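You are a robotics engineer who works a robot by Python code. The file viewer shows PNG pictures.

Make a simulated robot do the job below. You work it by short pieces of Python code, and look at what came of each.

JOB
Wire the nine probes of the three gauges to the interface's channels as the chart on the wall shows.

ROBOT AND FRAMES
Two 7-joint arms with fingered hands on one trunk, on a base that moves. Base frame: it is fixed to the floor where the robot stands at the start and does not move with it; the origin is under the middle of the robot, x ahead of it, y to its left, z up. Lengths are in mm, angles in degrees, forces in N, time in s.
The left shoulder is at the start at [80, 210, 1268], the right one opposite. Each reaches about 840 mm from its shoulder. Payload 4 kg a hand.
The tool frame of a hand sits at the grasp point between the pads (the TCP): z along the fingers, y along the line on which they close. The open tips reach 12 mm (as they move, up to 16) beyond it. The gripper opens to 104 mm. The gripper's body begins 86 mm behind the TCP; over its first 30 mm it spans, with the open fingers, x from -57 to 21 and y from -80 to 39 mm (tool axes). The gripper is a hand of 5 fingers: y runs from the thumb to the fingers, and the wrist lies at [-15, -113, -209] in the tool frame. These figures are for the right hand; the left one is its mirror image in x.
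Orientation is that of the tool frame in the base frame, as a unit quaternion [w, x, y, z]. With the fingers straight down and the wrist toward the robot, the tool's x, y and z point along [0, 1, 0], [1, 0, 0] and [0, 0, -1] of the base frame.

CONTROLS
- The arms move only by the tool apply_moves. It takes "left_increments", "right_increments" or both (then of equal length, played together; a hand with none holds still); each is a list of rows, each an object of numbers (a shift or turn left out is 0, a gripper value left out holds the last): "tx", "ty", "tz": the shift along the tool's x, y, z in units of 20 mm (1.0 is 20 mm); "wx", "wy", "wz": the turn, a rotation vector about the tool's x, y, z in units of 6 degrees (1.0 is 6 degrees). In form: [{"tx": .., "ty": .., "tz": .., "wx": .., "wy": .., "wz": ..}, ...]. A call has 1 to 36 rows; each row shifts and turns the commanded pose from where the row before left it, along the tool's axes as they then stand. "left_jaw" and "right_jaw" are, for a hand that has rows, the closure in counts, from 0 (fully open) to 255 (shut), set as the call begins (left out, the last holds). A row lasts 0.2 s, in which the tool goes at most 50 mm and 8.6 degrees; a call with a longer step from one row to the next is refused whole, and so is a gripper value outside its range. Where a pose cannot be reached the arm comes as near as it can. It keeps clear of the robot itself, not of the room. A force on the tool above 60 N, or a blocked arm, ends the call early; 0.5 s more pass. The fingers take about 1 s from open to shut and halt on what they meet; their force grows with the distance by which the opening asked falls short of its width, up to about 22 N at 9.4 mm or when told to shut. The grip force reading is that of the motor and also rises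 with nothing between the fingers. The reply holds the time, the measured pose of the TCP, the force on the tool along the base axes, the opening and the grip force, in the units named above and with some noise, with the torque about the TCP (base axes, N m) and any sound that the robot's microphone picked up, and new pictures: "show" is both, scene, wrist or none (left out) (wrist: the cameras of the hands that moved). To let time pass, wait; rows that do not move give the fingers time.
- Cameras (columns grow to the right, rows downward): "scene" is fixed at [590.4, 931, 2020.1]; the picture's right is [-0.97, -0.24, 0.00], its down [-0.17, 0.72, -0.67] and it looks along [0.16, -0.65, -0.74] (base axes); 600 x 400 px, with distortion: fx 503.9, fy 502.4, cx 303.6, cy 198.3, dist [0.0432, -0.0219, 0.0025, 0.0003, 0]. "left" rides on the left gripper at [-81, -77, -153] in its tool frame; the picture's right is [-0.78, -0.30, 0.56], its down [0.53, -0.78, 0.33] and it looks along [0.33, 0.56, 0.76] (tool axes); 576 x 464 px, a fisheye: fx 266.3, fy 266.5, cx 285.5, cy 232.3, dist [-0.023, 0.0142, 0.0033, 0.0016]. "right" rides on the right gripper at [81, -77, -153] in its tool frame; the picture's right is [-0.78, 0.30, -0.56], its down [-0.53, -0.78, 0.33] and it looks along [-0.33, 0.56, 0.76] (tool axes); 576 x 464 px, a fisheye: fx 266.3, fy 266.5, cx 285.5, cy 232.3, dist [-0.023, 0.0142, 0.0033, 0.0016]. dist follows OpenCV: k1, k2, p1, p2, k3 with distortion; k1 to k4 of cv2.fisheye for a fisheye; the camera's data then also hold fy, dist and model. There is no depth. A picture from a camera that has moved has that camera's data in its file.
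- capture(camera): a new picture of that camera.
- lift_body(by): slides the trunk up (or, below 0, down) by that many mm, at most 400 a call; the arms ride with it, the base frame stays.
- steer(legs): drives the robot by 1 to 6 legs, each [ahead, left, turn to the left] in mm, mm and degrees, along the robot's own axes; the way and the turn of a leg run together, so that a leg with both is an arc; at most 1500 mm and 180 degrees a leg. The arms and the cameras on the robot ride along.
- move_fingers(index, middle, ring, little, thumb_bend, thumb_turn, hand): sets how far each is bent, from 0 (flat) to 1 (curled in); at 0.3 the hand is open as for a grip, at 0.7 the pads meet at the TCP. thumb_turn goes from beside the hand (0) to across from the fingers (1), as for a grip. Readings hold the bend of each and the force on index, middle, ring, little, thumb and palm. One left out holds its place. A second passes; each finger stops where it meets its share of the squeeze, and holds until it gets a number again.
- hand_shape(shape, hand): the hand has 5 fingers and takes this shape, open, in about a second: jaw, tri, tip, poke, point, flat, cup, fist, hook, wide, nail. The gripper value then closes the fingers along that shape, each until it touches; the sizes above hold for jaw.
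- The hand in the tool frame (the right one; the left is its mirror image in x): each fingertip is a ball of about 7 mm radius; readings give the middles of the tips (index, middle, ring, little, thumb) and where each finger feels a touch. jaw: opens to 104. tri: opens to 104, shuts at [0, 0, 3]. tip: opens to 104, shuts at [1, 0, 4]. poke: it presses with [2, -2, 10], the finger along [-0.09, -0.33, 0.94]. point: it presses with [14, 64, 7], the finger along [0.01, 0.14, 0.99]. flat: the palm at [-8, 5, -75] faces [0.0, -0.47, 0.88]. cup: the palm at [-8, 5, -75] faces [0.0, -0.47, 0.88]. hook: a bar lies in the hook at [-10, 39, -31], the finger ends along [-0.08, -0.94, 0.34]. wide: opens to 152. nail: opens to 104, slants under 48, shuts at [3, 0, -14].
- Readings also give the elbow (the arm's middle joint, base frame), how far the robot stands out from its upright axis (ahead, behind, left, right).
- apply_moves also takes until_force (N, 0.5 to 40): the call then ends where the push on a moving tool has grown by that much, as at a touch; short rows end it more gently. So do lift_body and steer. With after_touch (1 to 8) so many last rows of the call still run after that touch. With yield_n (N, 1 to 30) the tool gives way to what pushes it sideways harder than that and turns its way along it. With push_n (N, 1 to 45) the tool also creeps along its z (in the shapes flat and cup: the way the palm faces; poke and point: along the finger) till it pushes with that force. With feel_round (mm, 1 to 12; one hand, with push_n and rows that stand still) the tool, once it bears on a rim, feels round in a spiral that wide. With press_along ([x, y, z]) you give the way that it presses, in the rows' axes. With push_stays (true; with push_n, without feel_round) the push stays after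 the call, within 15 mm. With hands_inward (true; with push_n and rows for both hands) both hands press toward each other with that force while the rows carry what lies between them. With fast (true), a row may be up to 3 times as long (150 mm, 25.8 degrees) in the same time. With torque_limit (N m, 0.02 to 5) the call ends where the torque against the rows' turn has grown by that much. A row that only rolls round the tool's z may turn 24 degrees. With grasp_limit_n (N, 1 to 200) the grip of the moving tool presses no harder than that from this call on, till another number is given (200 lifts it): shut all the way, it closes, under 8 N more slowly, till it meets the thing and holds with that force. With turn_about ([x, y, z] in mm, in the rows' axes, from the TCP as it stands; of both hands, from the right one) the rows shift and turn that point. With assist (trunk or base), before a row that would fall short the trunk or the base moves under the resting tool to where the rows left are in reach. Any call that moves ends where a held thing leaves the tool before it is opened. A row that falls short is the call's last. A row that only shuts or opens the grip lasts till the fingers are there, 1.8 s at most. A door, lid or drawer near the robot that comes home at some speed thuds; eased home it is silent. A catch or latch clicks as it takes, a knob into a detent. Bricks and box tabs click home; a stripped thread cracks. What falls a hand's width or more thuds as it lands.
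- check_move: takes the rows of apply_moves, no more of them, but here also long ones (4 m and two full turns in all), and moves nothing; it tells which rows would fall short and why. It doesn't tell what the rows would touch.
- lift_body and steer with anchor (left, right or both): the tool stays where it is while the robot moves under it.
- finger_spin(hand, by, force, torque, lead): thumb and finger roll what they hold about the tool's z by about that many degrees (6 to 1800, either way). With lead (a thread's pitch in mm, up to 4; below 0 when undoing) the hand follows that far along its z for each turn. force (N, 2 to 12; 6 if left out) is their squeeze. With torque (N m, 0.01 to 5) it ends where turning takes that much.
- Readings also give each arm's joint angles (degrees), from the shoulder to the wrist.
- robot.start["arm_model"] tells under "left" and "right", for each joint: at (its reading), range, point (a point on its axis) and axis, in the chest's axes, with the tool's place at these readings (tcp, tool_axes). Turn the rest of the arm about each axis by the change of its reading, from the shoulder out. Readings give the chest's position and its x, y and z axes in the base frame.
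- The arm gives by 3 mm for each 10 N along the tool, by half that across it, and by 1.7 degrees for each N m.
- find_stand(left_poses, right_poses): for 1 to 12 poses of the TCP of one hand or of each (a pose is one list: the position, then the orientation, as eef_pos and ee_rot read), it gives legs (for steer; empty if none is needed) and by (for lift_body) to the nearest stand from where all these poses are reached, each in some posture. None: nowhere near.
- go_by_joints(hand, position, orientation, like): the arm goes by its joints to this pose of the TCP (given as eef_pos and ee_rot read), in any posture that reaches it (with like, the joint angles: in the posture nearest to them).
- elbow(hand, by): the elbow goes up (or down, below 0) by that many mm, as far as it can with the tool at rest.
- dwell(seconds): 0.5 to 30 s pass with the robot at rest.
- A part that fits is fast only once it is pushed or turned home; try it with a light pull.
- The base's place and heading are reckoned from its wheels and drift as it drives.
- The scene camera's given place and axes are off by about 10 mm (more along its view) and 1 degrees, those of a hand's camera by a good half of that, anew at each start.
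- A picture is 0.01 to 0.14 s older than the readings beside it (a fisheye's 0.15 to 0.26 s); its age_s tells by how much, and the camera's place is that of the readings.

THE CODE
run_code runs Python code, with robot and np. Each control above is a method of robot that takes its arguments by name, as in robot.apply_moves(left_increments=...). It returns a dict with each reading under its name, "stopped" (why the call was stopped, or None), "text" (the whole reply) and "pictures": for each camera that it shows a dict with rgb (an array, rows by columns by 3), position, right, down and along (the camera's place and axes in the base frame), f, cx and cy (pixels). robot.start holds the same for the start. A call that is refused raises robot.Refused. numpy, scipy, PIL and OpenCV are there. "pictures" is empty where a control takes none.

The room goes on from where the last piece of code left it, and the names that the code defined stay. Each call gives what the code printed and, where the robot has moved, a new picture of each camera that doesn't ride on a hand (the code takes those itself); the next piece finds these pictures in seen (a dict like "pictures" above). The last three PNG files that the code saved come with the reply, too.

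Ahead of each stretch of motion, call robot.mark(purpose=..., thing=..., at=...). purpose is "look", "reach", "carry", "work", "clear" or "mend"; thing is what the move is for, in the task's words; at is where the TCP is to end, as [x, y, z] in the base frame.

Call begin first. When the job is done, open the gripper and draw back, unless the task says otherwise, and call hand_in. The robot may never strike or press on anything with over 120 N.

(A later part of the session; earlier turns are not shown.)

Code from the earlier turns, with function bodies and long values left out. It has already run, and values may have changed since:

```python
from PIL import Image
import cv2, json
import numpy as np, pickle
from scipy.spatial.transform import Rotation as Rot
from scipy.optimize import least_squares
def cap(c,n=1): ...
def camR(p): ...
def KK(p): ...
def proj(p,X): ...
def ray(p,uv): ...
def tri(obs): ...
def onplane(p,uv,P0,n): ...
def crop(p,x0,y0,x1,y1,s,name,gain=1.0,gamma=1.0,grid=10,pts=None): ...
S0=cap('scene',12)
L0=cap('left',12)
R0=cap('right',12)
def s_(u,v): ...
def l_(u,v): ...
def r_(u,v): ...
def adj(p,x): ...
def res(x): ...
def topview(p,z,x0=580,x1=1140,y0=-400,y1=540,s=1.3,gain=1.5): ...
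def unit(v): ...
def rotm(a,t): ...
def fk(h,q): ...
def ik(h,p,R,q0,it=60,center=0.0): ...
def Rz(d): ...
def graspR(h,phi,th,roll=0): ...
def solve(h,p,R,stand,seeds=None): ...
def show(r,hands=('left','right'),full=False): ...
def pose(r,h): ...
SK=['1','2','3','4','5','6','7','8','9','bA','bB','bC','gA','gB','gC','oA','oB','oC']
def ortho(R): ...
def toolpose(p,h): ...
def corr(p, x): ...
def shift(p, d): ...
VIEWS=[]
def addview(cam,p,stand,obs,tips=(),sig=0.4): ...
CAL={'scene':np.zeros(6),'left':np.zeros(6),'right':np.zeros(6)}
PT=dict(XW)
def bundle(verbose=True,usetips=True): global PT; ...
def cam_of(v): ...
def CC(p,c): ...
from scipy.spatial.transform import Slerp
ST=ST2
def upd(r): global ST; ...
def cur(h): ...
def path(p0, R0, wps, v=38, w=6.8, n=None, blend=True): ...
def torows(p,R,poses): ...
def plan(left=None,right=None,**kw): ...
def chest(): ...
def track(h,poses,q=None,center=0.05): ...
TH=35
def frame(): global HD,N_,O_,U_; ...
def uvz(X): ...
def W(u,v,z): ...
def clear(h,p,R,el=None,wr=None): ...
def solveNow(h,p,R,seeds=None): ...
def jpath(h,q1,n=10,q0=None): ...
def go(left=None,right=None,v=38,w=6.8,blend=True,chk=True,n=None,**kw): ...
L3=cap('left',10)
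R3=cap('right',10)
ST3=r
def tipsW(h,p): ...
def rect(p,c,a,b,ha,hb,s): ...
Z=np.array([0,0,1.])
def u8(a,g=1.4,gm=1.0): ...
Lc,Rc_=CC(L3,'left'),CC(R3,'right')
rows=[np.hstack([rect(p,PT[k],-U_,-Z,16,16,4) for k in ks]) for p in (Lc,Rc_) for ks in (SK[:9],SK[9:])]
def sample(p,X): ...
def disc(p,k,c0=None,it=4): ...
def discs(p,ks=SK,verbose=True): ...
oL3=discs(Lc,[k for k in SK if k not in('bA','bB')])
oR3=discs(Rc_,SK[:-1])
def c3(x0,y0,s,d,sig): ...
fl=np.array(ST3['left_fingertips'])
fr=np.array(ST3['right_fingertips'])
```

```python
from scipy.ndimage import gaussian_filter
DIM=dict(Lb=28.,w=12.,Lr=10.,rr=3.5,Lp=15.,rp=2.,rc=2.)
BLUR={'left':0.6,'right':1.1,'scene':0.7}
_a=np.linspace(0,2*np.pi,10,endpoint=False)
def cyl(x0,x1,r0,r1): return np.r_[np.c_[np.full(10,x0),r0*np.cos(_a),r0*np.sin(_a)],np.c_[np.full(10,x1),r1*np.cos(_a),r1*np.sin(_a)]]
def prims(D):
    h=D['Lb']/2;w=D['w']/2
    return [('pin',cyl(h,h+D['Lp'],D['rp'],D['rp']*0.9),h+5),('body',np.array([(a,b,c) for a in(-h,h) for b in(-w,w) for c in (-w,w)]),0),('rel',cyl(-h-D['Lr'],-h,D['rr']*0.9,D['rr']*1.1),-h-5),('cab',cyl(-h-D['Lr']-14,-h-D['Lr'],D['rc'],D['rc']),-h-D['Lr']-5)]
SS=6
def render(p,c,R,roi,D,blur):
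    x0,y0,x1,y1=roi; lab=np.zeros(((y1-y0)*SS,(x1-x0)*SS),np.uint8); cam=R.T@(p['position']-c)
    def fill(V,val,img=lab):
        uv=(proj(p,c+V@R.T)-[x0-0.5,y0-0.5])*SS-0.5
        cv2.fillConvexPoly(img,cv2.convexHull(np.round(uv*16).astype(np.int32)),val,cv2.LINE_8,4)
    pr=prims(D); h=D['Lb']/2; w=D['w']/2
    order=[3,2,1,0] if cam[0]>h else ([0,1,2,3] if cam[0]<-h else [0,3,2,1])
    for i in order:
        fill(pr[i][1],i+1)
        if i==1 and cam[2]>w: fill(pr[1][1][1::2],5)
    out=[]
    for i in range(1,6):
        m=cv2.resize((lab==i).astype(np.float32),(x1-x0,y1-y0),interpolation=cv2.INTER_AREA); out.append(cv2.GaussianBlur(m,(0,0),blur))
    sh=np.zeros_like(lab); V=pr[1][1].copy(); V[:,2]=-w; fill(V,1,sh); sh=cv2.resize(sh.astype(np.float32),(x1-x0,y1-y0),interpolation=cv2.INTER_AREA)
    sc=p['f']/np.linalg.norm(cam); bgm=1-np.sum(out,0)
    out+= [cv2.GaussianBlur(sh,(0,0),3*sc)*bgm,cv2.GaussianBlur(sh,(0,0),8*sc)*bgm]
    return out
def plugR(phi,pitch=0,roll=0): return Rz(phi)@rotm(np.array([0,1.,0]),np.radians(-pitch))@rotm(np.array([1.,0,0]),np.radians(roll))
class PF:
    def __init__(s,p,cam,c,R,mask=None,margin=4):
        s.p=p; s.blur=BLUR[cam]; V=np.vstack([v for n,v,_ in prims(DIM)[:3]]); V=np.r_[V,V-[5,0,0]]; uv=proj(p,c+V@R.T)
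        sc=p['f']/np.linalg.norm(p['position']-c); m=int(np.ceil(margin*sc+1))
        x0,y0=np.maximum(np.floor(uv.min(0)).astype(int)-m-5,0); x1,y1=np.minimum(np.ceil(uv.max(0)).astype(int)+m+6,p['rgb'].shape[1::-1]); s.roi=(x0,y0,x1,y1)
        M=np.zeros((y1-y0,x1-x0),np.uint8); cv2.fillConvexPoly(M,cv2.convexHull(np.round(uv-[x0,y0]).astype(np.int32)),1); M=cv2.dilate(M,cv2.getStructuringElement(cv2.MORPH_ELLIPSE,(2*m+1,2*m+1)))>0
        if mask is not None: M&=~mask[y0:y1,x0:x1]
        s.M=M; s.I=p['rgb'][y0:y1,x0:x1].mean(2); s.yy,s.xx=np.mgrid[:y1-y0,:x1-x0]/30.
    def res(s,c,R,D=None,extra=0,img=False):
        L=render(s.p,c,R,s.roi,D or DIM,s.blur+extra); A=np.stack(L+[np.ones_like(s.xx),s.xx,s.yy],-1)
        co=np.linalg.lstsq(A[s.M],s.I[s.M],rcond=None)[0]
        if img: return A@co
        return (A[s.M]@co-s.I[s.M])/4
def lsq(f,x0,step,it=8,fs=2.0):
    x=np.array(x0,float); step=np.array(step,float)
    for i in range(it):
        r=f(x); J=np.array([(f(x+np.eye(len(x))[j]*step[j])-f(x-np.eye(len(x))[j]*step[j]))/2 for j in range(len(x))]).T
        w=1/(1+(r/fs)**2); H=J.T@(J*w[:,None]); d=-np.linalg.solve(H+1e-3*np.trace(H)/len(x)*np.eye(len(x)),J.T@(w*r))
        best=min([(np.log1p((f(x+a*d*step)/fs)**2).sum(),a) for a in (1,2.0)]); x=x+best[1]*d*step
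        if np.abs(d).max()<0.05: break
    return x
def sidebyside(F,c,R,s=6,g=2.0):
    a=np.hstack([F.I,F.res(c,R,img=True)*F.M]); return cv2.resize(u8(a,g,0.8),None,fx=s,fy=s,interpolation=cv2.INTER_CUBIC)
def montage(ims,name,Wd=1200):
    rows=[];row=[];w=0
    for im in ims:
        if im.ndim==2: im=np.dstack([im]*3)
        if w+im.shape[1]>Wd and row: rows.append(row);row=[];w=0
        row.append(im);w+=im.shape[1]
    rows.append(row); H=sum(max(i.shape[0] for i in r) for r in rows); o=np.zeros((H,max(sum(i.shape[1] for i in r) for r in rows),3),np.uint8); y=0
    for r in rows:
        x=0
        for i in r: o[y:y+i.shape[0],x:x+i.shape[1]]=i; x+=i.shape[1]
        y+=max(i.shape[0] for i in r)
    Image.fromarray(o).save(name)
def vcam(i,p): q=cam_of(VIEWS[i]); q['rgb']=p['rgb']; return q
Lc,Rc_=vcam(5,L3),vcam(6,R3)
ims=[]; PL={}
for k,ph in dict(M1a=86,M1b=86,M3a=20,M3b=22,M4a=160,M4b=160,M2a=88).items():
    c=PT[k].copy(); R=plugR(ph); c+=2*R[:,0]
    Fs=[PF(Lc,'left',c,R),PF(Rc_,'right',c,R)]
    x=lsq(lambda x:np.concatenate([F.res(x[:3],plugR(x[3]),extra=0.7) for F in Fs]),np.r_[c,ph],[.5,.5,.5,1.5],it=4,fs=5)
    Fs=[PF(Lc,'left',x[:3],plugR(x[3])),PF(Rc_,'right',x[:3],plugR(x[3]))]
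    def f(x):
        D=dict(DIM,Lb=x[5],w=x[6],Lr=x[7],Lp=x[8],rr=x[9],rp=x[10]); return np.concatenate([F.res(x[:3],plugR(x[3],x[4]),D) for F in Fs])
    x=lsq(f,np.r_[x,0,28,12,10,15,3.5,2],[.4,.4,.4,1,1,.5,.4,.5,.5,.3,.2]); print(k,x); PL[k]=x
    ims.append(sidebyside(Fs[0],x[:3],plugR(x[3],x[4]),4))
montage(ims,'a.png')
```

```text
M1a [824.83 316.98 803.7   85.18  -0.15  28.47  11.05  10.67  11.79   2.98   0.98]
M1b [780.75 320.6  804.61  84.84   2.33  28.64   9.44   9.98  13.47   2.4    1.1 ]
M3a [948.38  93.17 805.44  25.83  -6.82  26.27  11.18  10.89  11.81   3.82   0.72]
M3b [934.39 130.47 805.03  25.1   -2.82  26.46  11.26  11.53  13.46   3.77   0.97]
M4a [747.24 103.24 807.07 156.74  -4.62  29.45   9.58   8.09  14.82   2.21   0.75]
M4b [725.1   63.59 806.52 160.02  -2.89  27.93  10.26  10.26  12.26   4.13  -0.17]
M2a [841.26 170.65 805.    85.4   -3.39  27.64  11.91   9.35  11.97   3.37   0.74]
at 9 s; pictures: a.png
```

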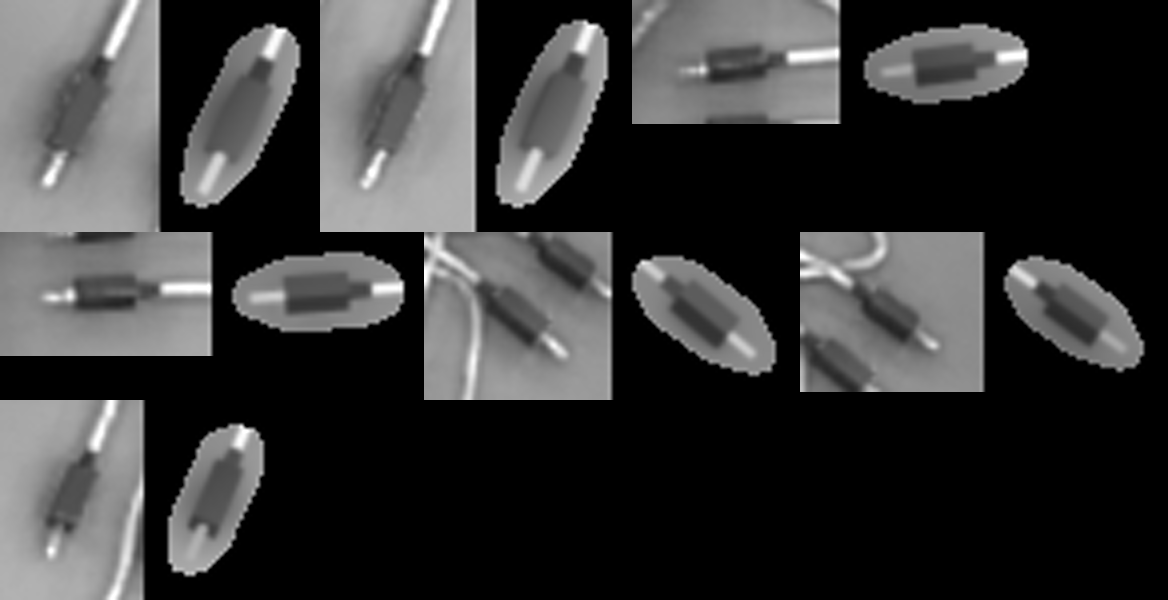

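```python
DIM.update(Lb=27.5,w=11.6,Lr=10.,Lp=13.5,rr=3.3,rp=1.7,rc=1.8); ZT=798.5; ZP=804.5
pR=np.array([815,-175,935.]); RR_=graspR('right',62,TH)
o=solveNow('right',pR,RR_)
for a in o: print(round(a[0]),a[1].round(),a[2].round())
for a in o[:2]: jpath('right',a[1]); print()
for q0 in ([-27,-8,44,94,39,-52,-1],[0,10,10,110,40,-70,10],[20,20,-10,110,50,-80,10]):
    C,Rc=chest(); q,e=ik('right',Rc.T@(pR-C),Rc.T@RR_,q0); print(q.round(),e); jpath('right',q,5)
```

```text
30 [-44. -19.  68. 117.  45. -67.  15.] [ 395. -133.  985.]
30 [  7.  -6.  28. 117.  39. -78.   3.] [445. -63. 969.]
23 [-58.  24. 111. 117.  24. -92. -20.] [558.  28. 995.]
23 [-58.  24. 111. 117.  24. -92. -21.] [559.  28. 995.]
21 [-55.  28. 110. 117.  21. -94. -24.] [ 577.   37. 1004.]
21 [-53.  30. 110. 117.  20. -94. -26.] [ 585.   41. 1009.]
   0.0 [ 772. -149. 1082.] elb [ 762.    5. 1357.] (142, 'rwall', 14)
   0.1 [ 774. -196. 1053.] elb [ 771.   20. 1291.] (139, 'rwall', 14)
   0.2 [ 778. -239. 1037.] elb [ 765.   30. 1224.] (126, 'rwall', 7)
   0.3 [ 787. -273. 1031.] elb [ 745.   35. 1159.] (105, 'rwall', 7)
   0.4 [ 803. -293. 1031.] elb [ 712.   33. 1099.] (94, 'rwall', 7)
   0.5 [ 822. -298. 1030.] elb [ 668.   23. 1048.] (95, 'rwall', 7)
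   0.6 [ 841. -287. 1024.] elb [ 616.    5. 1007.] (106, 'rwall', 7)
   0.7 [ 853. -263. 1010.] elb [560. -21. 980.] (124, 'rwall', 7)
   0.8 [ 854. -233.  989.] elb [502. -54. 967.] (112, 'iface', 0)
   0.9 [ 841. -201.  962.] elb [445. -92. 968.] (110, 'iface', 0)
   1.0 [ 814. -175.  934.] elb [ 394. -134.  985.] (126, 'iface', 1)

   0.0 [ 772. -149. 1082.] elb [ 762.    5. 1357.] (142, 'rwall', 14)
   0.1 [ 769. -231. 1072.] elb [ 779.   -6. 1297.] (123, 'rwall', 14)
   0.2 [ 762. -301. 1079.] elb [ 782.  -20. 1235.] (75, 'rwall', 7)
   0.3 [ 761. -352. 1097.] elb [ 773.  -36. 1175.] (40, 'rwall', 7)
   0.4 [ 770. -383. 1114.] elb [ 750.  -51. 1118.] (21, 'rwall', 5)
   0.5 [ 789. -391. 1122.] elb [ 716.  -65. 1068.] (17, 'rwall', 5)
   0.6 [ 813. -380. 1112.] elb [ 672.  -76. 1026.] (29, 'rwall', 5)
   0.7 [ 835. -350. 1082.] elb [620. -81. 994.] (55, 'rwall', 5)
   0.8 [ 845. -304. 1036.] elb [563. -81. 974.] (87, 'rwall', 7)
   0.9 [ 838. -245.  983.] elb [503. -75. 965.] (125, 'rwall', 14)
   1.0 [ 814. -175.  934.] elb [445. -63. 969.] (126, 'iface', 1)

[-22.  -9.  53. 117.  41. -74.   7.] 0.2845836218228784
   0.0 [ 772. -149. 1082.] elb [ 762.    5. 1357.] (142, 'rwall', 14)
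   0.2 [ 775. -261. 1055.] elb [ 774.    9. 1234.] (107, 'rwall', 7)
   0.4 [ 795. -327. 1065.] elb [ 737.    0. 1115.] (66, 'rwall', 7)
   0.6 [ 834. -323. 1060.] elb [ 656.  -21. 1023.] (75, 'rwall', 7)
   0.8 [ 854. -261. 1012.] elb [547. -51. 972.] (120, 'rwall', 7)
   1.0 [ 815. -175.  935.] elb [427. -84. 972.] (125, 'iface', 1)
[ 13.  -6.  22. 117.  39. -78.   2.] 0.02100600669105099
   0.0 [ 772. -149. 1082.] elb [ 762.    5. 1357.] (142, 'rwall', 14)
   0.2 [ 758. -309. 1084.] elb [ 784.  -26. 1235.] (68, 'rwall', 7)
   0.4 [ 763. -394. 1125.] elb [ 752.  -63. 1118.] (11, 'rwall', 5)
   0.6 [ 807. -390. 1122.] elb [ 672.  -88. 1026.] (20, 'rwall', 5)
   0.8 [ 842. -312. 1040.] elb [563. -88. 974.] (81, 'rwall', 7)
   1.0 [ 815. -175.  935.] elb [448. -60. 969.] (125, 'iface', 1)
[ 35.  -5.   1. 117.  38. -79.   0.] 0.2929281997327619
   0.0 [ 772. -149. 1082.] elb [ 762.    5. 1357.] (142, 'rwall', 14)
   0.2 [ 742. -339. 1103.] elb [ 787.  -49. 1234.] (45, 'rwall', 7)
   0.4 [ 732. -431. 1164.] elb [ 751. -105. 1117.] (-11, 'rwall', 7)
   0.6 [ 780. -427. 1155.] elb [ 664. -133. 1025.] (-9, 'rwall', 5)
   0.8 [ 824. -342. 1046.] elb [ 555. -114.  973.] (58, 'rwall', 7)
   1.0 [ 815. -175.  935.] elb [456. -51. 969.] (125, 'iface', 1)
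at 9 s; pictures: none, as the robot has not moved
```

```python
def quat(R): return [float(a) for a in Rot.from_matrix(R).as_quat(scalar_first=True)]
C,Rc=chest(); q,e=ik('right',Rc.T@(pR-C),Rc.T@RR_,[-50,-5,80,117,40,-75,8]); print(q.round(),e); jpath('right',q,6)
robot.mark(purpose='reach',thing='plug of a lead at the right of the table',at=[float(a) for a in pR])
r=upd(robot.go_by_joints(hand='right',position=pR.tolist(),orientation=quat(RR_),like=q.tolist())); show(r,['right'])
R4=cap('right',12); Rc_=CC(R4,'right'); print(toolpose(R4,'right')[0]-cur('right')[0])
crop(R4,76,64,526,464,2.6,'a.png',gain=1.5,gamma=0.85,grid=20)
oR4=discs(Rc_)
```

```text
[-48. -22.  69. 117.  46. -64.  18.] 0.06107486660815064
   0.0 [ 772. -149. 1082.] elb [ 762.    5. 1357.] (142, 'rwall', 14)
   0.17 [ 776. -224. 1038.] elb [ 768.   30. 1244.] (137, 'rwall', 7)
   0.33 [ 792. -279. 1027.] elb [ 731.   39. 1134.] (102, 'rwall', 7)
   0.5 [ 823. -295. 1026.] elb [ 660.   26. 1043.] (98, 'rwall', 7)
   0.67 [ 851. -268. 1012.] elb [569. -13. 984.] (121, 'rwall', 7)
   0.83 [ 852. -219.  978.] elb [472. -73. 966.] (107, 'iface', 0)
   1.0 [ 815. -175.  935.] elb [ 387. -147.  990.] (125, 'iface', 1)
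t 13.9 stopped None
right pos [815.3, -176.8, 934.1] F [-0.4, -1.2, 1.0] w 32.8 gf 0.0 ff [0.0, 0.1, 0.0, 0.2, 0.0, 0.0] q [-48.2, -23.2, 68.8, 116.5, 46.8, -63.5, 17.9] elb [384.1, -154.1, 996.1]
[-0.77  1.39  0.63]
4 [ 2.15  0.   -0.95] R 10.7 res 0.07 n 42 True
5 [ 1.98 -0.   -0.91] R 10.8 res 0.05 n 48 True
6 [ 1.83  0.   -0.91] R 10.9 res 0.05 n 48 True
7 [ 1.55  0.   -0.87] R 10.9 res 0.03 n 48 True
8 [ 1.44 -0.   -0.78] R 10.9 res 0.03 n 48 True
9 [ 1.23 -0.   -0.8 ] R 11.0 res 0.05 n 48 True
bA [ 2.32 -0.   -1.68] R 12.2 res 0.31 n 48 True
bB [ 2.39  0.   -1.83] R 12.5 res 0.35 n 48 True
bC [ 2.45  0.   -1.75] R 12.7 res 0.27 n 48 True
gA [ 1.94  0.   -1.91] R 12.4 res 0.19 n 48 True
gB [ 1.94 -0.   -1.81] R 12.8 res 0.14 n 48 True
gC [ 1.7   0.   -1.97] R 13.0 res 0.17 n 48 True
oA [ 1.09 -0.   -1.39] R 12.5 res 0.09 n 48 True
oB [ 1.   -0.   -1.77] R 12.8 res 0.16 n 48 True
oC [ 0.71 -0.   -2.  ] R 13.0 res 0.08 n 48 True
at 14 s; pictures: scene, a.png
```

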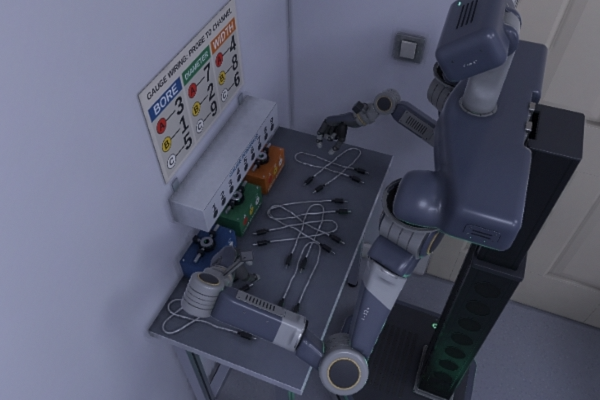

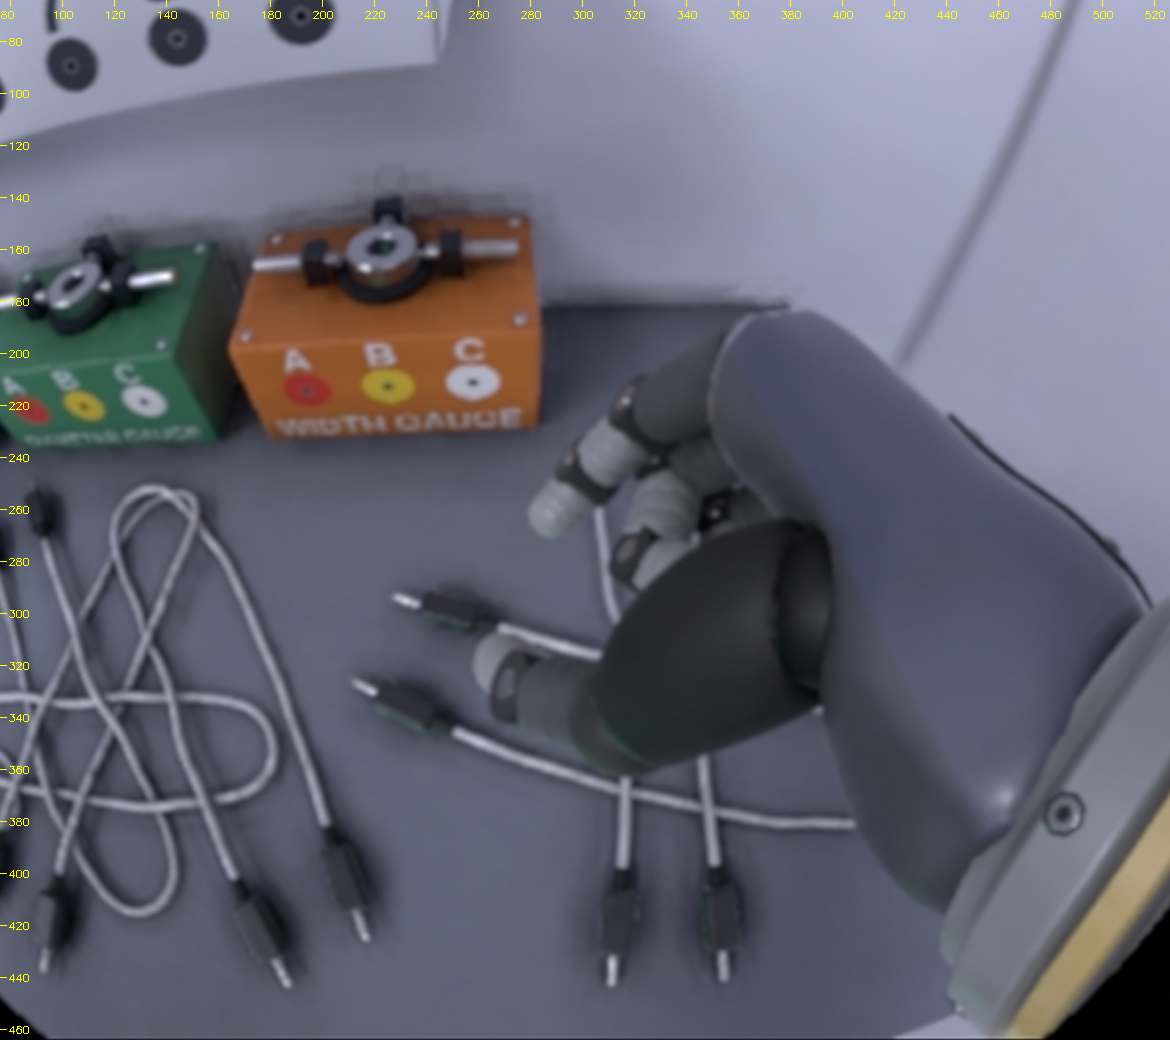

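```python
fr=np.array(ST['right_fingertips'])
addview('right',R4,1,oR4,[(fr[0],(76+551/2.6,64+515/2.6),1.0),(fr[4],(76+497/2.6,64+662/2.6),1.0)])
bundle(); frame(); print(HD,uvz([PT[k] for k in SK]).round(1).tolist())
Rc_=vcam(7,R4); Lc=vcam(5,L3); R3c=vcam(6,R3)
def fitplug(views,c,ph,freez=False,pitch=False,z=None,mask=None):
    c=np.array(c,float); 
    if not freez: c[2]=ZP if z is None else z
    x=np.r_[c,ph,0.]; free=[0,1,3]+([2] if freez else [])+([4] if pitch else []); st=np.array([.4,.4,.4,1,1])
    for extra,fs,it,mg in ((1.0,6,5,7),(0,2,8,4)):
        Fs=[PF(p,cam,x[:3],plugR(x[3],x[4]),mask=mask,margin=mg) for p,cam in views]
        def f(y):
            w=x.copy(); w[free]=y; return np.concatenate([F.res(w[:3],plugR(w[3],w[4]),extra=extra) for F in Fs])
        x[free]=lsq(f,x[free],st[free]*(1+extra),it=it,fs=fs)
    return x,sidebyside(Fs[0],x[:3],plugR(x[3],x[4]),4)
ims=[]
for k,ph in dict(R1a=62,R1b=58,R2a=170,R2b=175,M5a=-165,M5b=-170).items():
    c=PT[k]+2*plugR(ph)[:,0]
    x,im=fitplug([(Rc_,'right'),(Lc,'left')],c,ph,freez=True); x2,_=fitplug([(Rc_,'right')],x[:3],x[3]); print(k,x,x2); PL[k]=x; ims.append(im)
montage(ims,'a.png')
crop(R4,290,290,390,410,8,'b.png',gain=1.6)
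crop(R4,60,240,200,420,6,'c.png',gain=1.6)
```

```text
scene [-1.39 -0.24 -0.07] [-12.51   8.32   0.62]
left [-0.06 -0.07  0.12] [ 6.28 -7.89  2.42]
right [ 0.12  0.49 -0.08] [ 0.94 -1.45  9.26]
drift {0: array([3.05, 3.79, 0.07, 0.3 ])}
scene 0 40 rms 0.33 worst tFL 0.8 e [-0.01 -0.   -0.  ] [-0.02  0.02  0.  ] tips []
left 0 40 rms 0.29 worst M4b 0.7 e [ 0.   -0.07 -0.05] [ 0.01 -0.01  0.17] tips []
right 0 40 rms 0.33 worst tFR 1.0 e [0.02 0.05 0.03] [ 0.11  0.05 -0.19] tips []
left 1 27 rms 0.79 worst tFL 1.5 e [ 0.07  0.02 -0.02] [-0.03 -0.26 -0.14] tips [-0.09 -0.43  0.25 -0.5 ]
right 1 38 rms 1.17 worst 9 3.5 e [ 0.05 -0.07 -0.08] [-0.16 -0.27 -0.07] tips [-0.97 -1.05  0.79 -1.41]
left 1 30 rms 0.51 worst M1b 1.4 e [-0.05  0.11  0.06] [0.44 0.08 0.02] tips [-0.23  0.54 -1.97  0.52]
right 1 34 rms 0.49 worst M1b 1.5 e [-0.07  0.01  0.03] [-0.34  0.38  0.31] tips [-1.58  1.2   0.17  0.83]
right 1 15 rms 0.05 worst bA 0.1 e [0.02 0.01 0.03] [ 0.3  -0.36 -0.01] tips [-0.17  0.12  2.35 -0.12]
-7.127773671172909 [[176.3, 0.1, 1029.1], [132.1, 0.1, 1029.1], [88.1, 0.1, 1029.1], [43.9, 0.1, 1029.2], [-0.1, 0.1, 1029.1], [-44.2, 0.0, 1029.2], [-88.3, 0.1, 1029.1], [-132.3, 0.1, 1029.2], [-176.5, -0.1, 1029.1], [222.6, 0.0, 841.7], [180.4, -0.1, 841.7], [138.1, -0.1, 841.8], [42.2, -0.0, 841.6], [0.1, -0.2, 841.7], [-41.9, -0.2, 841.7], [-138.1, 0.3, 841.7], [-180.2, -0.2, 841.7], [-222.2, -0.0, 841.7]]
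R1a [ 860.71 -145.33  805.16   64.05    0.  ] [ 860.86 -145.29  804.5    63.9     0.  ]
R1b [ 819.41 -120.22  804.94   55.72    0.  ] [ 819.33 -120.34  804.5    55.86    0.  ]
R2a [ 712.03 -190.84  813.11  167.77    0.  ] [ 711.86 -189.59  804.5   163.36    0.  ]
R2b [ 702.22 -230.24  806.56  171.71    0.  ] [ 701.95 -230.73  804.5   171.74    0.  ]
M5a [ 725.9   -45.21  810.05 -159.26    0.  ] [ 725.56  -42.95  804.5  -159.17    0.  ]
M5b [ 746.92  -85.23  803.5  -174.2     0.  ] [ 746.92  -85.53  804.5  -174.46    0.  ]
at 14 s; pictures: a.png, b.png, c.png
```

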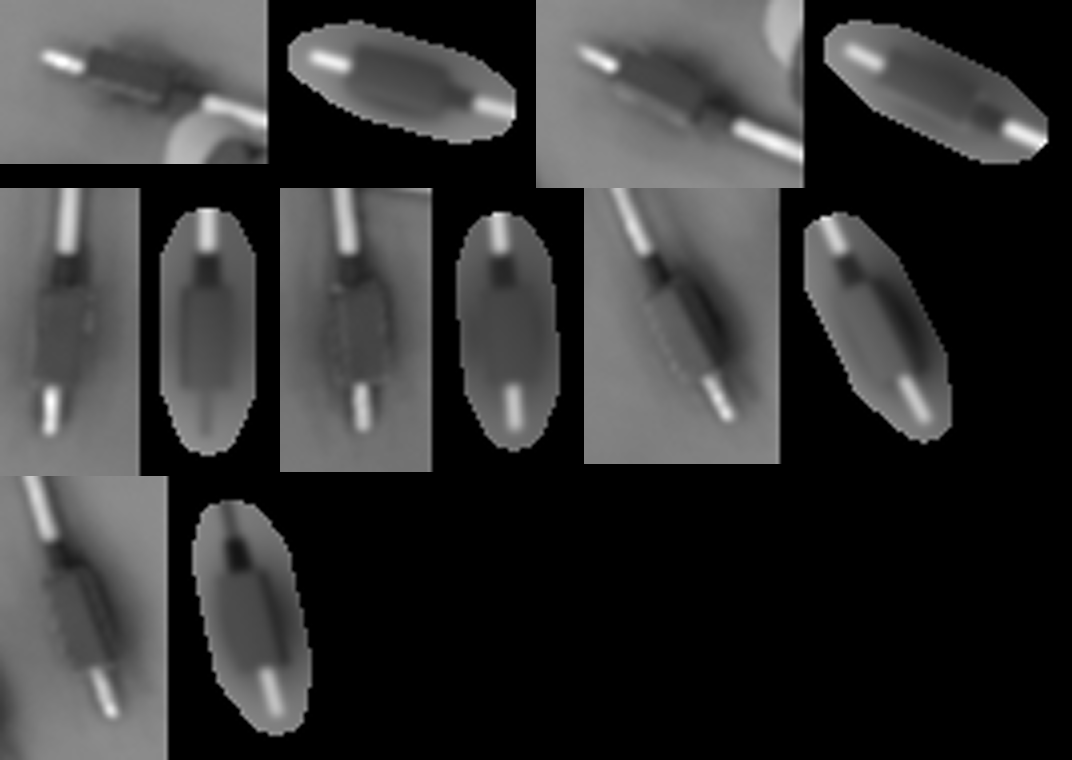

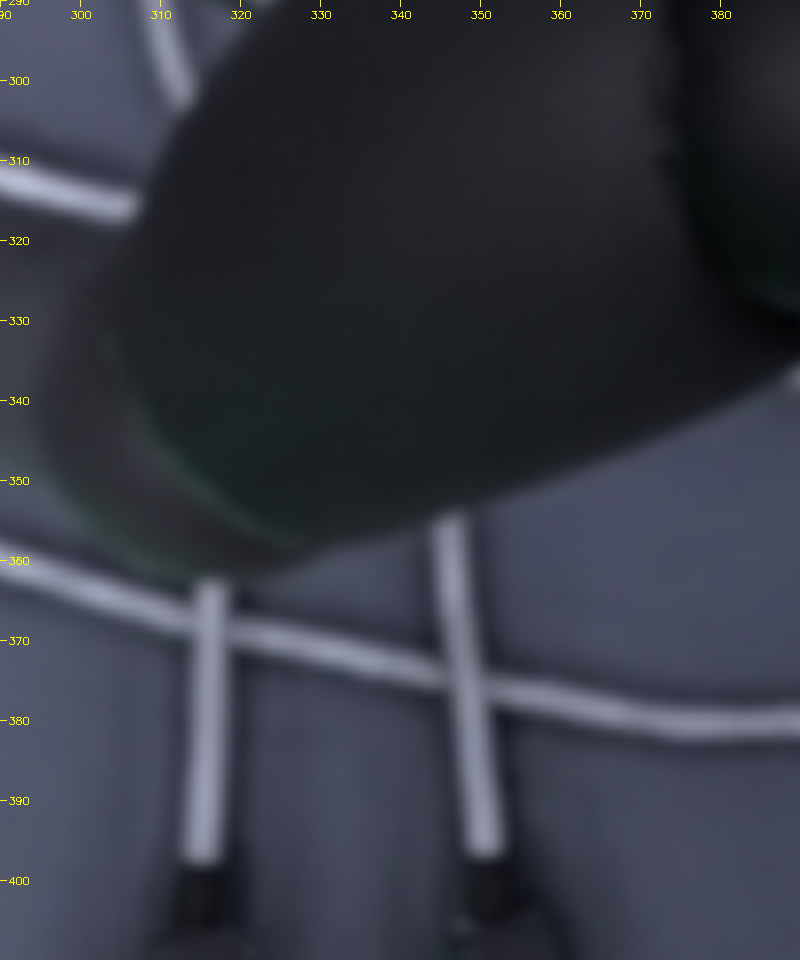

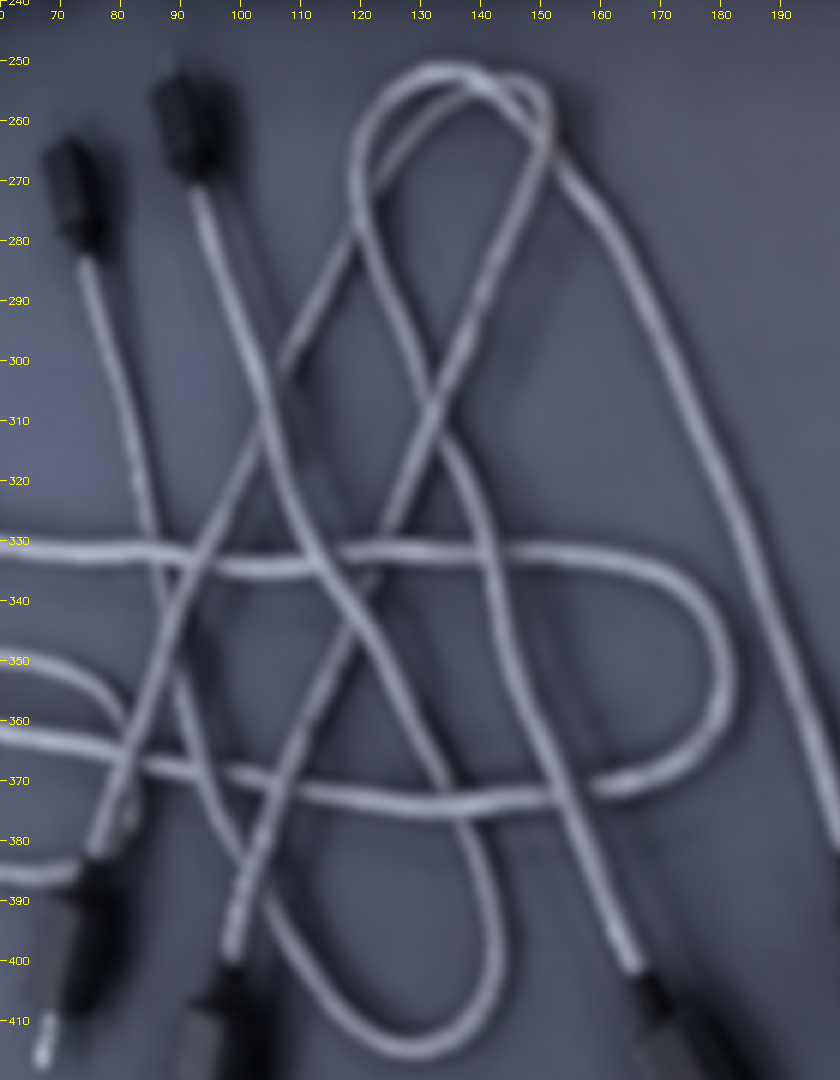

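```python
def cur(h): return toolpose(robot.capture(camera=h)['pictures'][h],h)
G={'right':np.array([0.5,-0.5,3.7]),'left':np.array([-0.5,-0.5,3.7])}
def grasp_pose(h,x,dz=0,th=None,along=-1.0):
    R=graspR(h,x[3],TH if th is None else th); c=np.array([x[0],x[1],ZT+7.5+dz])+along*plugR(x[3])[:,0]
    return c-R@G[h],R
x=PL['R1a']; gp,gR=grasp_pose('right',x)
robot.mark(purpose='reach',thing='first plug of the lead for width probe A',at=gp.tolist())
r=go(right=[(gp+[0,0,22],gR)],v=30)
R5=cap('right',12); Rc_=CC(R5,'right'); print(cur('right')[0]-(gp+[0,0,22]),np.array(r['right_eef_pos'])-(gp+[0,0,22]))
def plugpts(c,R): return c+np.array([[DIM['Lb']/2+DIM['Lp'],0,0],[DIM['Lb']/2,0,0],[-DIM['Lb']/2-DIM['Lr'],0,0]])@R.T
crop(R5,200,220,360,380,6,'a.png',gain=1.8,gamma=0.8,pts=proj(Rc_,np.r_[plugpts(x[:3],plugR(x[3])),plugpts(PL['R1b'][:3],plugR(PL['R1b'][3])),tipsW('right',R5)]))
oR5=discs(Rc_)
crop(R5,76,64,526,464,2.6,'b.png',gain=1.5,gamma=0.85,grid=20)
```

```text
t 15.7 stopped None
right pos [860.2, -148.0, 830.9] F [0.1, -1.1, -0.3] w 32.8 gf 0.2 ff [0.1, 0.0, 0.0, 0.0, 0.0, 0.0] q [-50.9, -16.8, 60.0, 96.8, 42.8, -45.8, 10.3] elb [407.5, -136.5, 984.4]
   err right [0.45 1.52 0.76] [-0.25 -0.09 -0.28] rows 6
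[0.45 1.52 0.76] [0.59 0.72 0.16]
bC [ 4.89  0.   -1.04] R 13.1 res 0.13 n 48 True
gA [ 3.15  0.   -0.78] R 12.8 res 0.09 n 48 True
gB [ 2.78 -0.   -0.79] R 13.1 res 0.12 n 48 True
gC [ 2.25  0.   -0.81] R 13.1 res 0.07 n 48 True
oA [ 1.17  0.   -0.23] R 12.7 res 0.04 n 48 True
oB [ 0.92  0.   -0.49] R 12.9 res 0.06 n 48 True
oC [ 0.63 -0.   -0.34] R 13.0 res 0.05 n 48 True
at 16 s; pictures: scene, a.png, b.png
```

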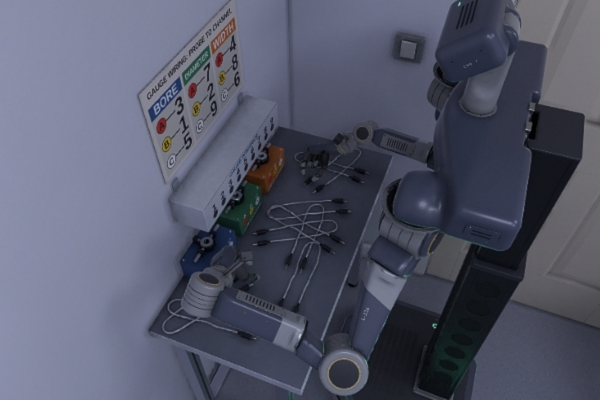

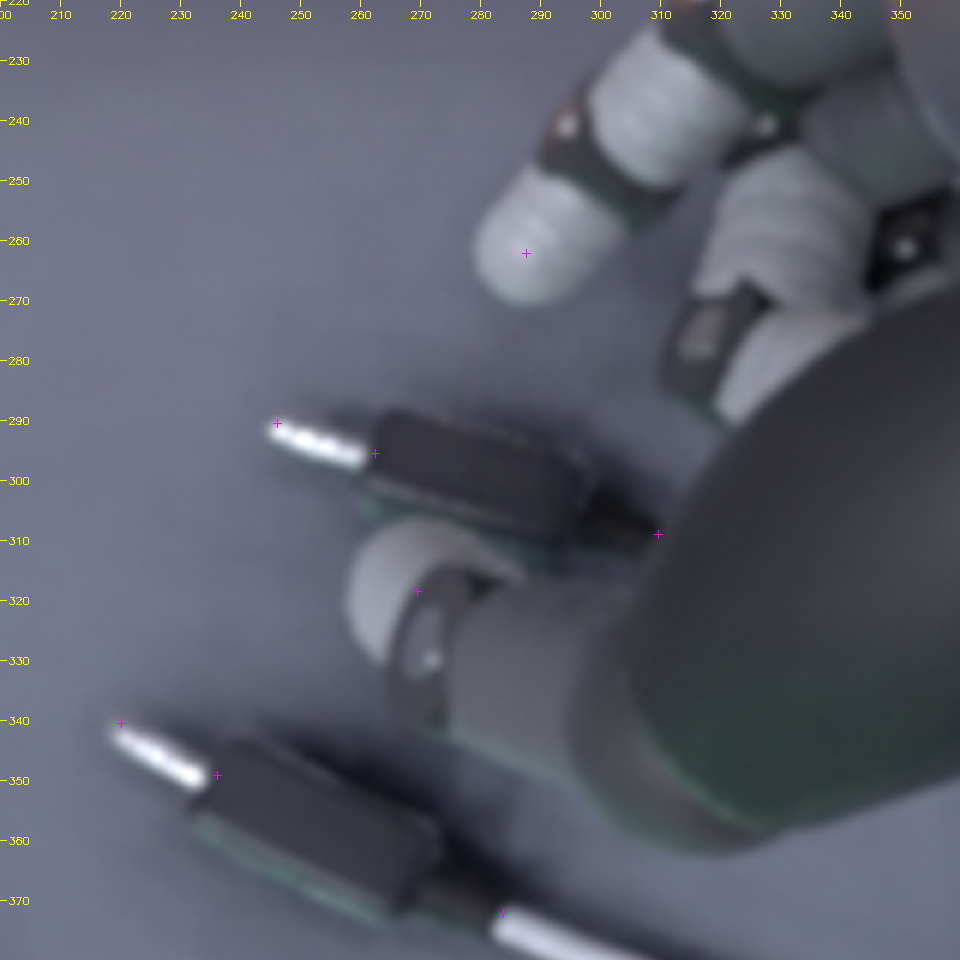

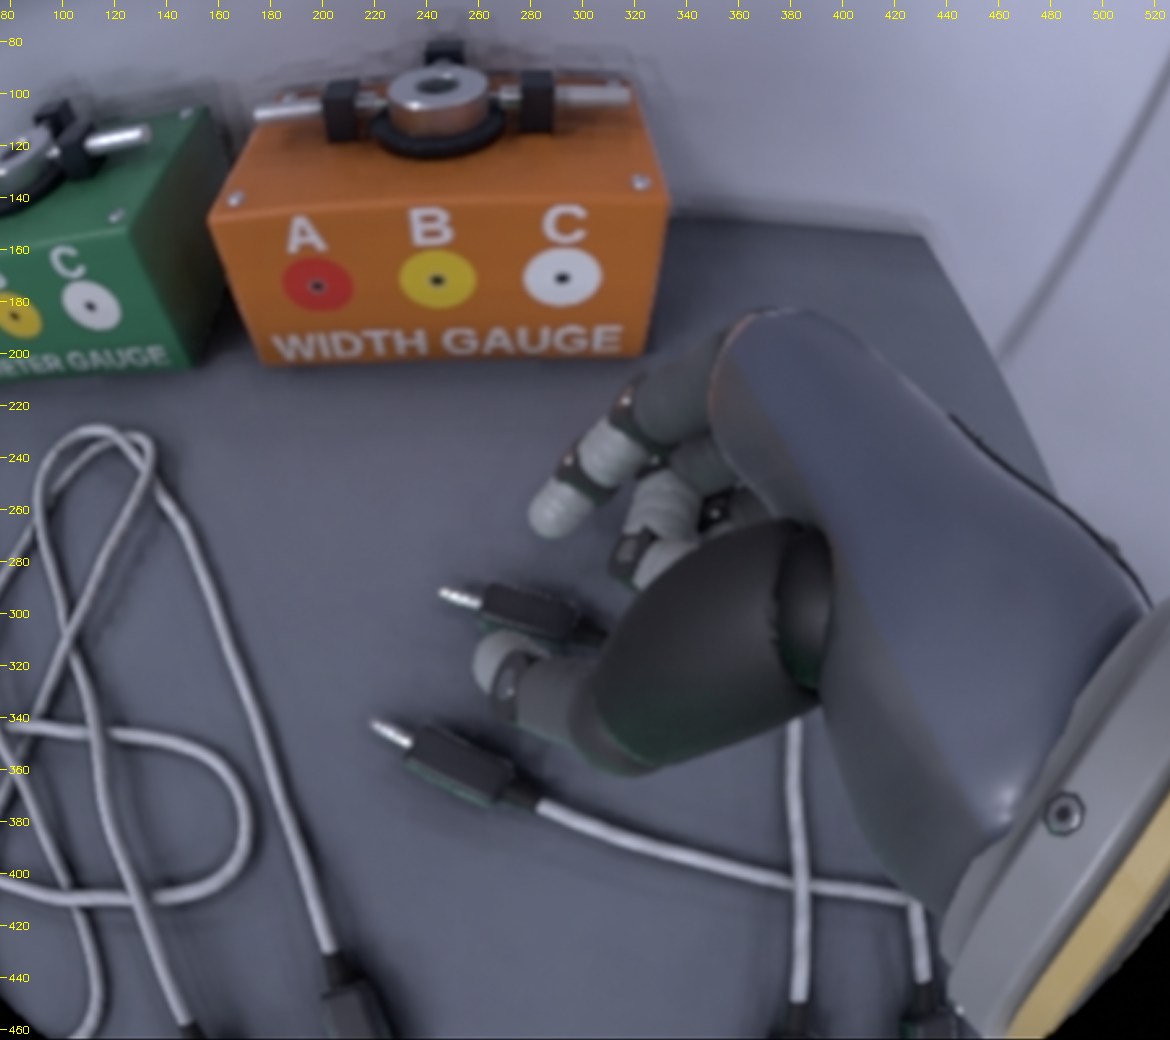

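```python
fr=np.array(ST['right_fingertips'])
addview('right',R5,1,oR5,[(fr[0],(200+525/6,220+252/6),0.7),(fr[4],(200+415/6,220+590/6),0.7)])
bundle(verbose=False); frame(); print(CAL,[v['e'][3:] for v in VIEWS[-3:]])
R5c=vcam(8,R5); R4c=vcam(7,R4); Lc=vcam(5,L3)
HM={}
m=np.zeros((464,576),np.uint8); cv2.fillPoly(m,[np.array([(257,318),(260,309),(269,305),(278,309),(288,314),(304,315),(309,303),(319,291),(308,285),(311,268),(318,255),(320,240),(300,262),(292,272),(280,270),(277,260),(292,232),(315,205),(360,180),(576,180),(576,464),(440,464),(395,345),(320,366),(262,340)])],1); HM['right']=m>0
x=PL['R1b']; x,im=fitplug([(R5c,'right'),(R4c,'right'),(Lc,'left')],x[:3],x[3],freez=True); print(x)
Fs=[PF(R5c,'right',x[:3],plugR(x[3])),PF(R4c,'right',x[:3],plugR(x[3]))]
def f(y):
    D=dict(DIM,Lb=y[5],w=y[6],Lr=y[7],Lp=y[8],rr=y[9],rp=y[10]); return np.concatenate([F.res(y[:3],plugR(y[3],y[4]),D) for F in Fs])
y=lsq(f,np.r_[x,27.5,11.6,10,13.5,3.3,1.7],[.4,.4,.4,1,1,.5,.4,.5,.5,.3,.2]); print(y)
xa,im2=fitplug([(R5c,'right')],PL['R1a'][:3],PL['R1a'][3],mask=HM['right']); print(xa,PL['R1a'])
montage([im,im2],'a.png')
print(uvz([PT[k] for k in SK]).round(1).tolist())
```

```text
{'scene': array([ -0.02,  -0.  ,  -0.  , -13.76,   8.04,   1.4 ]), 'left': array([-0.  , -0.  ,  0.  ,  6.26, -7.97,  2.43]), 'right': array([ 0.  ,  0.01, -0.  ,  1.1 , -1.54,  9.4 ])} [array([-0.4 ,  0.44,  0.23]), array([ 0.19, -0.24, -0.23]), array([ 0.07, -0.2 ,  0.38])]
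[ 818.65 -119.97  805.01   55.8     0.  ]
[ 818.57 -119.56  807.65   55.56   -3.29   25.81    9.79   11.29   12.95    6.48    0.92]
[ 861.11 -145.48  804.5    66.35    0.  ] [ 860.71 -145.33  805.16   64.05    0.  ]
[[176.2, -0.1, 1029.2], [132.1, -0.1, 1029.2], [88.0, -0.1, 1029.2], [43.8, -0.1, 1029.2], [-0.1, -0.1, 1029.2], [-44.3, -0.1, 1029.2], [-88.3, -0.1, 1029.2], [-132.3, 0.0, 1029.2], [-176.4, -0.1, 1029.2], [222.4, 0.2, 842.1], [180.2, 0.1, 842.1], [138.1, 0.1, 842.2], [42.2, 0.1, 842.0], [0.2, 0.0, 842.1], [-41.9, 0.0, 842.1], [-138.0, 0.3, 842.1], [-180.0, -0.0, 842.1], [-222.0, 0.1, 842.1]]
at 16 s; pictures: a.png
```

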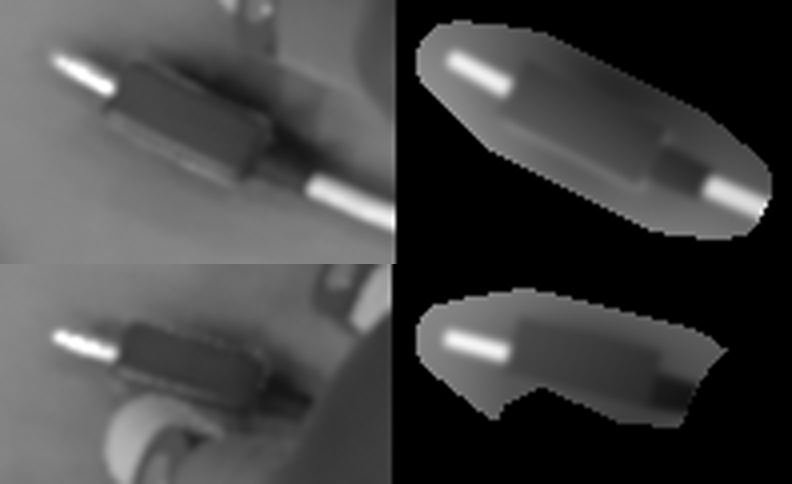

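```python
def lin(h,steps,R1=None,**kw):
    # steps: list of world positions for the TCP; orientation reaches R1 in the first steps
    p,R=cur(h); R1=R if R1 is None else R1; k=max(1,min(2,len(steps))); sl=Slerp([0,1],Rot.from_matrix(np.array([R,R1])))
    poses=[(np.array(s,float),sl(min(1,(i+1)/k)).as_matrix()) for i,s in enumerate(steps)]
    r=upd(robot.apply_moves(**{h+'_increments':torows(p,R,poses)},**kw)); show(r,[h]); print('   tcp',cur(h)[0],'last aim',steps[-1]); return r
x=np.array([860.9,-145.4,804.7,65,0]); gp,gR=grasp_pose('right',x)
r=lin('right',[gp+Z*d for d in (14,8,4,2.5,1.5,0.5,-0.5,-1.5,-2.5,-3.5,-4.5)],gR,until_force=2.5)
print(r['text'][:300]); p,R=cur('right'); print('tips',p+np.array(r['right_fingertips'])@R.T, r['right_wrist_torque'])
```

```text
t 17.5 stopped stopped in row 5 (right hand): the force on the tool changed by as much as was asked; the commanded pose now lies on the row's line, as far along as the tool got
right pos [860.1, -150.1, 812.1] F [0.0, 0.2, -0.4] w 28.1 gf 6.0 ff [0.0, 0.0, 0.0, 0.0, 0.1, 0.0] q [-52.2, -15.9, 62.0, 92.4, 46.4, -44.8, 4.6] elb [413.5, -135.3, 980.5]
   tcp [ 861.27 -149.99  811.26] last aim [ 859.86 -148.81  804.24]
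time: 17.5
left_eef_pos: [880.3, 340.2, 999.5]
left_ee_rot: [0.102, 0.896, 0.325, -0.285]
left_force: [-0.1, -0.1, 0.1]
left_wrist_torque: [0.0, -0.03, 0.04]
left_width: 27.4
left_grasp_force: 0.0
left_shape: tip
left_bend: [0.57, 0.93, 0.95, 0.96, 0.6, 1.0]
left_finger forces: [0.1, 0.0, 0.0, 0.0, 
tips [[ 877.47 -155.26  811.25]
 [ 842.49 -180.72  849.1 ]
 [ 832.33 -196.35  845.82]
 [ 825.92 -207.26  843.59]
 [ 847.18 -141.67  811.44]] [0.01, -0.01, 0.0]
at 18 s; pictures: scene
```

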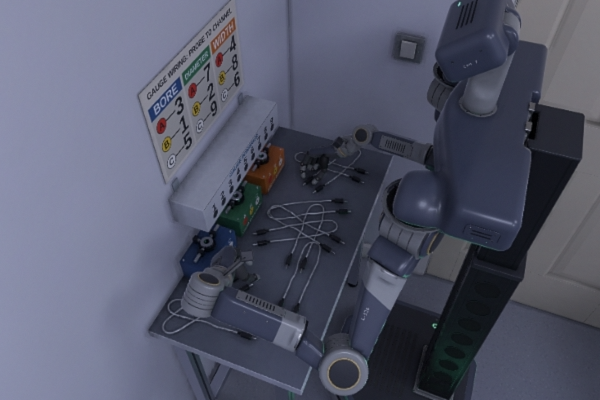

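```python
show(r,['right'],full=True); print(r['text'][r['text'].find('right_eef_pos'):])
R6=cap('right',12); Rc_=CC(R6,'right')
crop(R6,200,220,360,380,6,'a.png',gain=1.8,gamma=0.8,pts=proj(Rc_,np.r_[plugpts(x[:3],plugR(x[3])),plugpts(PL['R1b'][:3],plugR(PL['R1b'][3])),tipsW('right',R6)]))
oR6=discs(Rc_)
```

```text
t 17.5 stopped stopped in row 5 (right hand): the force on the tool changed by as much as was asked; the commanded pose now lies on the row's line, as far along as the tool got
right pos [860.1, -150.1, 812.1] F [0.0, 0.2, -0.4] w 28.1 gf 6.0 ff [0.0, 0.0, 0.0, 0.0, 0.1, 0.0] q [-52.2, -15.9, 62.0, 92.4, 46.4, -44.8, 4.6] elb [413.5, -135.3, 980.5]
   bend [0.63, 0.95, 0.97, 0.98, 0.6, 1.0] tips [[1.2, 16.9, 2.4], [-8.1, -4.1, -50.3], [-25.1, -6.7, -58.2], [-36.7, -7.9, -63.6], [0.9, -16.3, 2.0]]
right_eef_pos: [860.1, -150.1, 812.1]
right_ee_rot: [-0.163, 0.804, 0.512, 0.253]
right_force: [0.0, 0.2, -0.4]
right_wrist_torque: [0.01, -0.01, 0.0]
right_width: 28.1
right_grasp_force: 6.0
right_shape: tip
right_bend: [0.63, 0.95, 0.97, 0.98, 0.6, 1.0]
right_finger forces: [0.0, 0.0, 0.0, 0.0, 0.1, 0.0]
right_fingertips: [[1.2, 16.9, 2.4], [-8.1, -4.1, -50.3], [-25.1, -6.7, -58.2], [-36.7, -7.9, -63.6], [0.9, -16.3, 2.0]]
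right_joint angles: [-52.2, -15.9, 62.0, 92.4, 46.4, -44.8, 4.6]
right_elbow: [413.5, -135.3, 980.5]
right joints allow a turn about the tool's z of: [210.0, -80.0]
trunk travel left (down, up): [-643.0, 197.0]
robot x, y, heading: [438.8, 138.1, -7.4]
stands out: [497.0, 270.0, 491.0, 374.0]
chest position: [440.2, 134.6, 1268.2]
chest axes: [[0.9915, -0.1299, -0.0017], [0.1299, 0.9915, -0.0005], [0.0017, 0.0003, 1.0]]
stopped in row 5 (right hand): the force on the tool changed by as much as was asked; the commanded pose now lies on the row's line, as far along as the tool got
bC [-0.34  0.    0.35] R 12.9 res 0.21 n 48 True
gA [-0.77 -0.    0.4 ] R 12.7 res 0.13 n 48 True
gB [-0.69 -0.    0.35] R 12.9 res 0.12 n 48 True
gC [-0.7 -0.   0.4] R 12.9 res 0.07 n 48 True
oA [-0.54 -0.    0.62] R 12.6 res 0.05 n 48 True
oB [-0.32 -0.    0.57] R 12.7 res 0.05 n 48 True
oC [-0.12  0.    0.6 ] R 12.9 res 0.06 n 48 True
at 18 s; pictures: a.png
```

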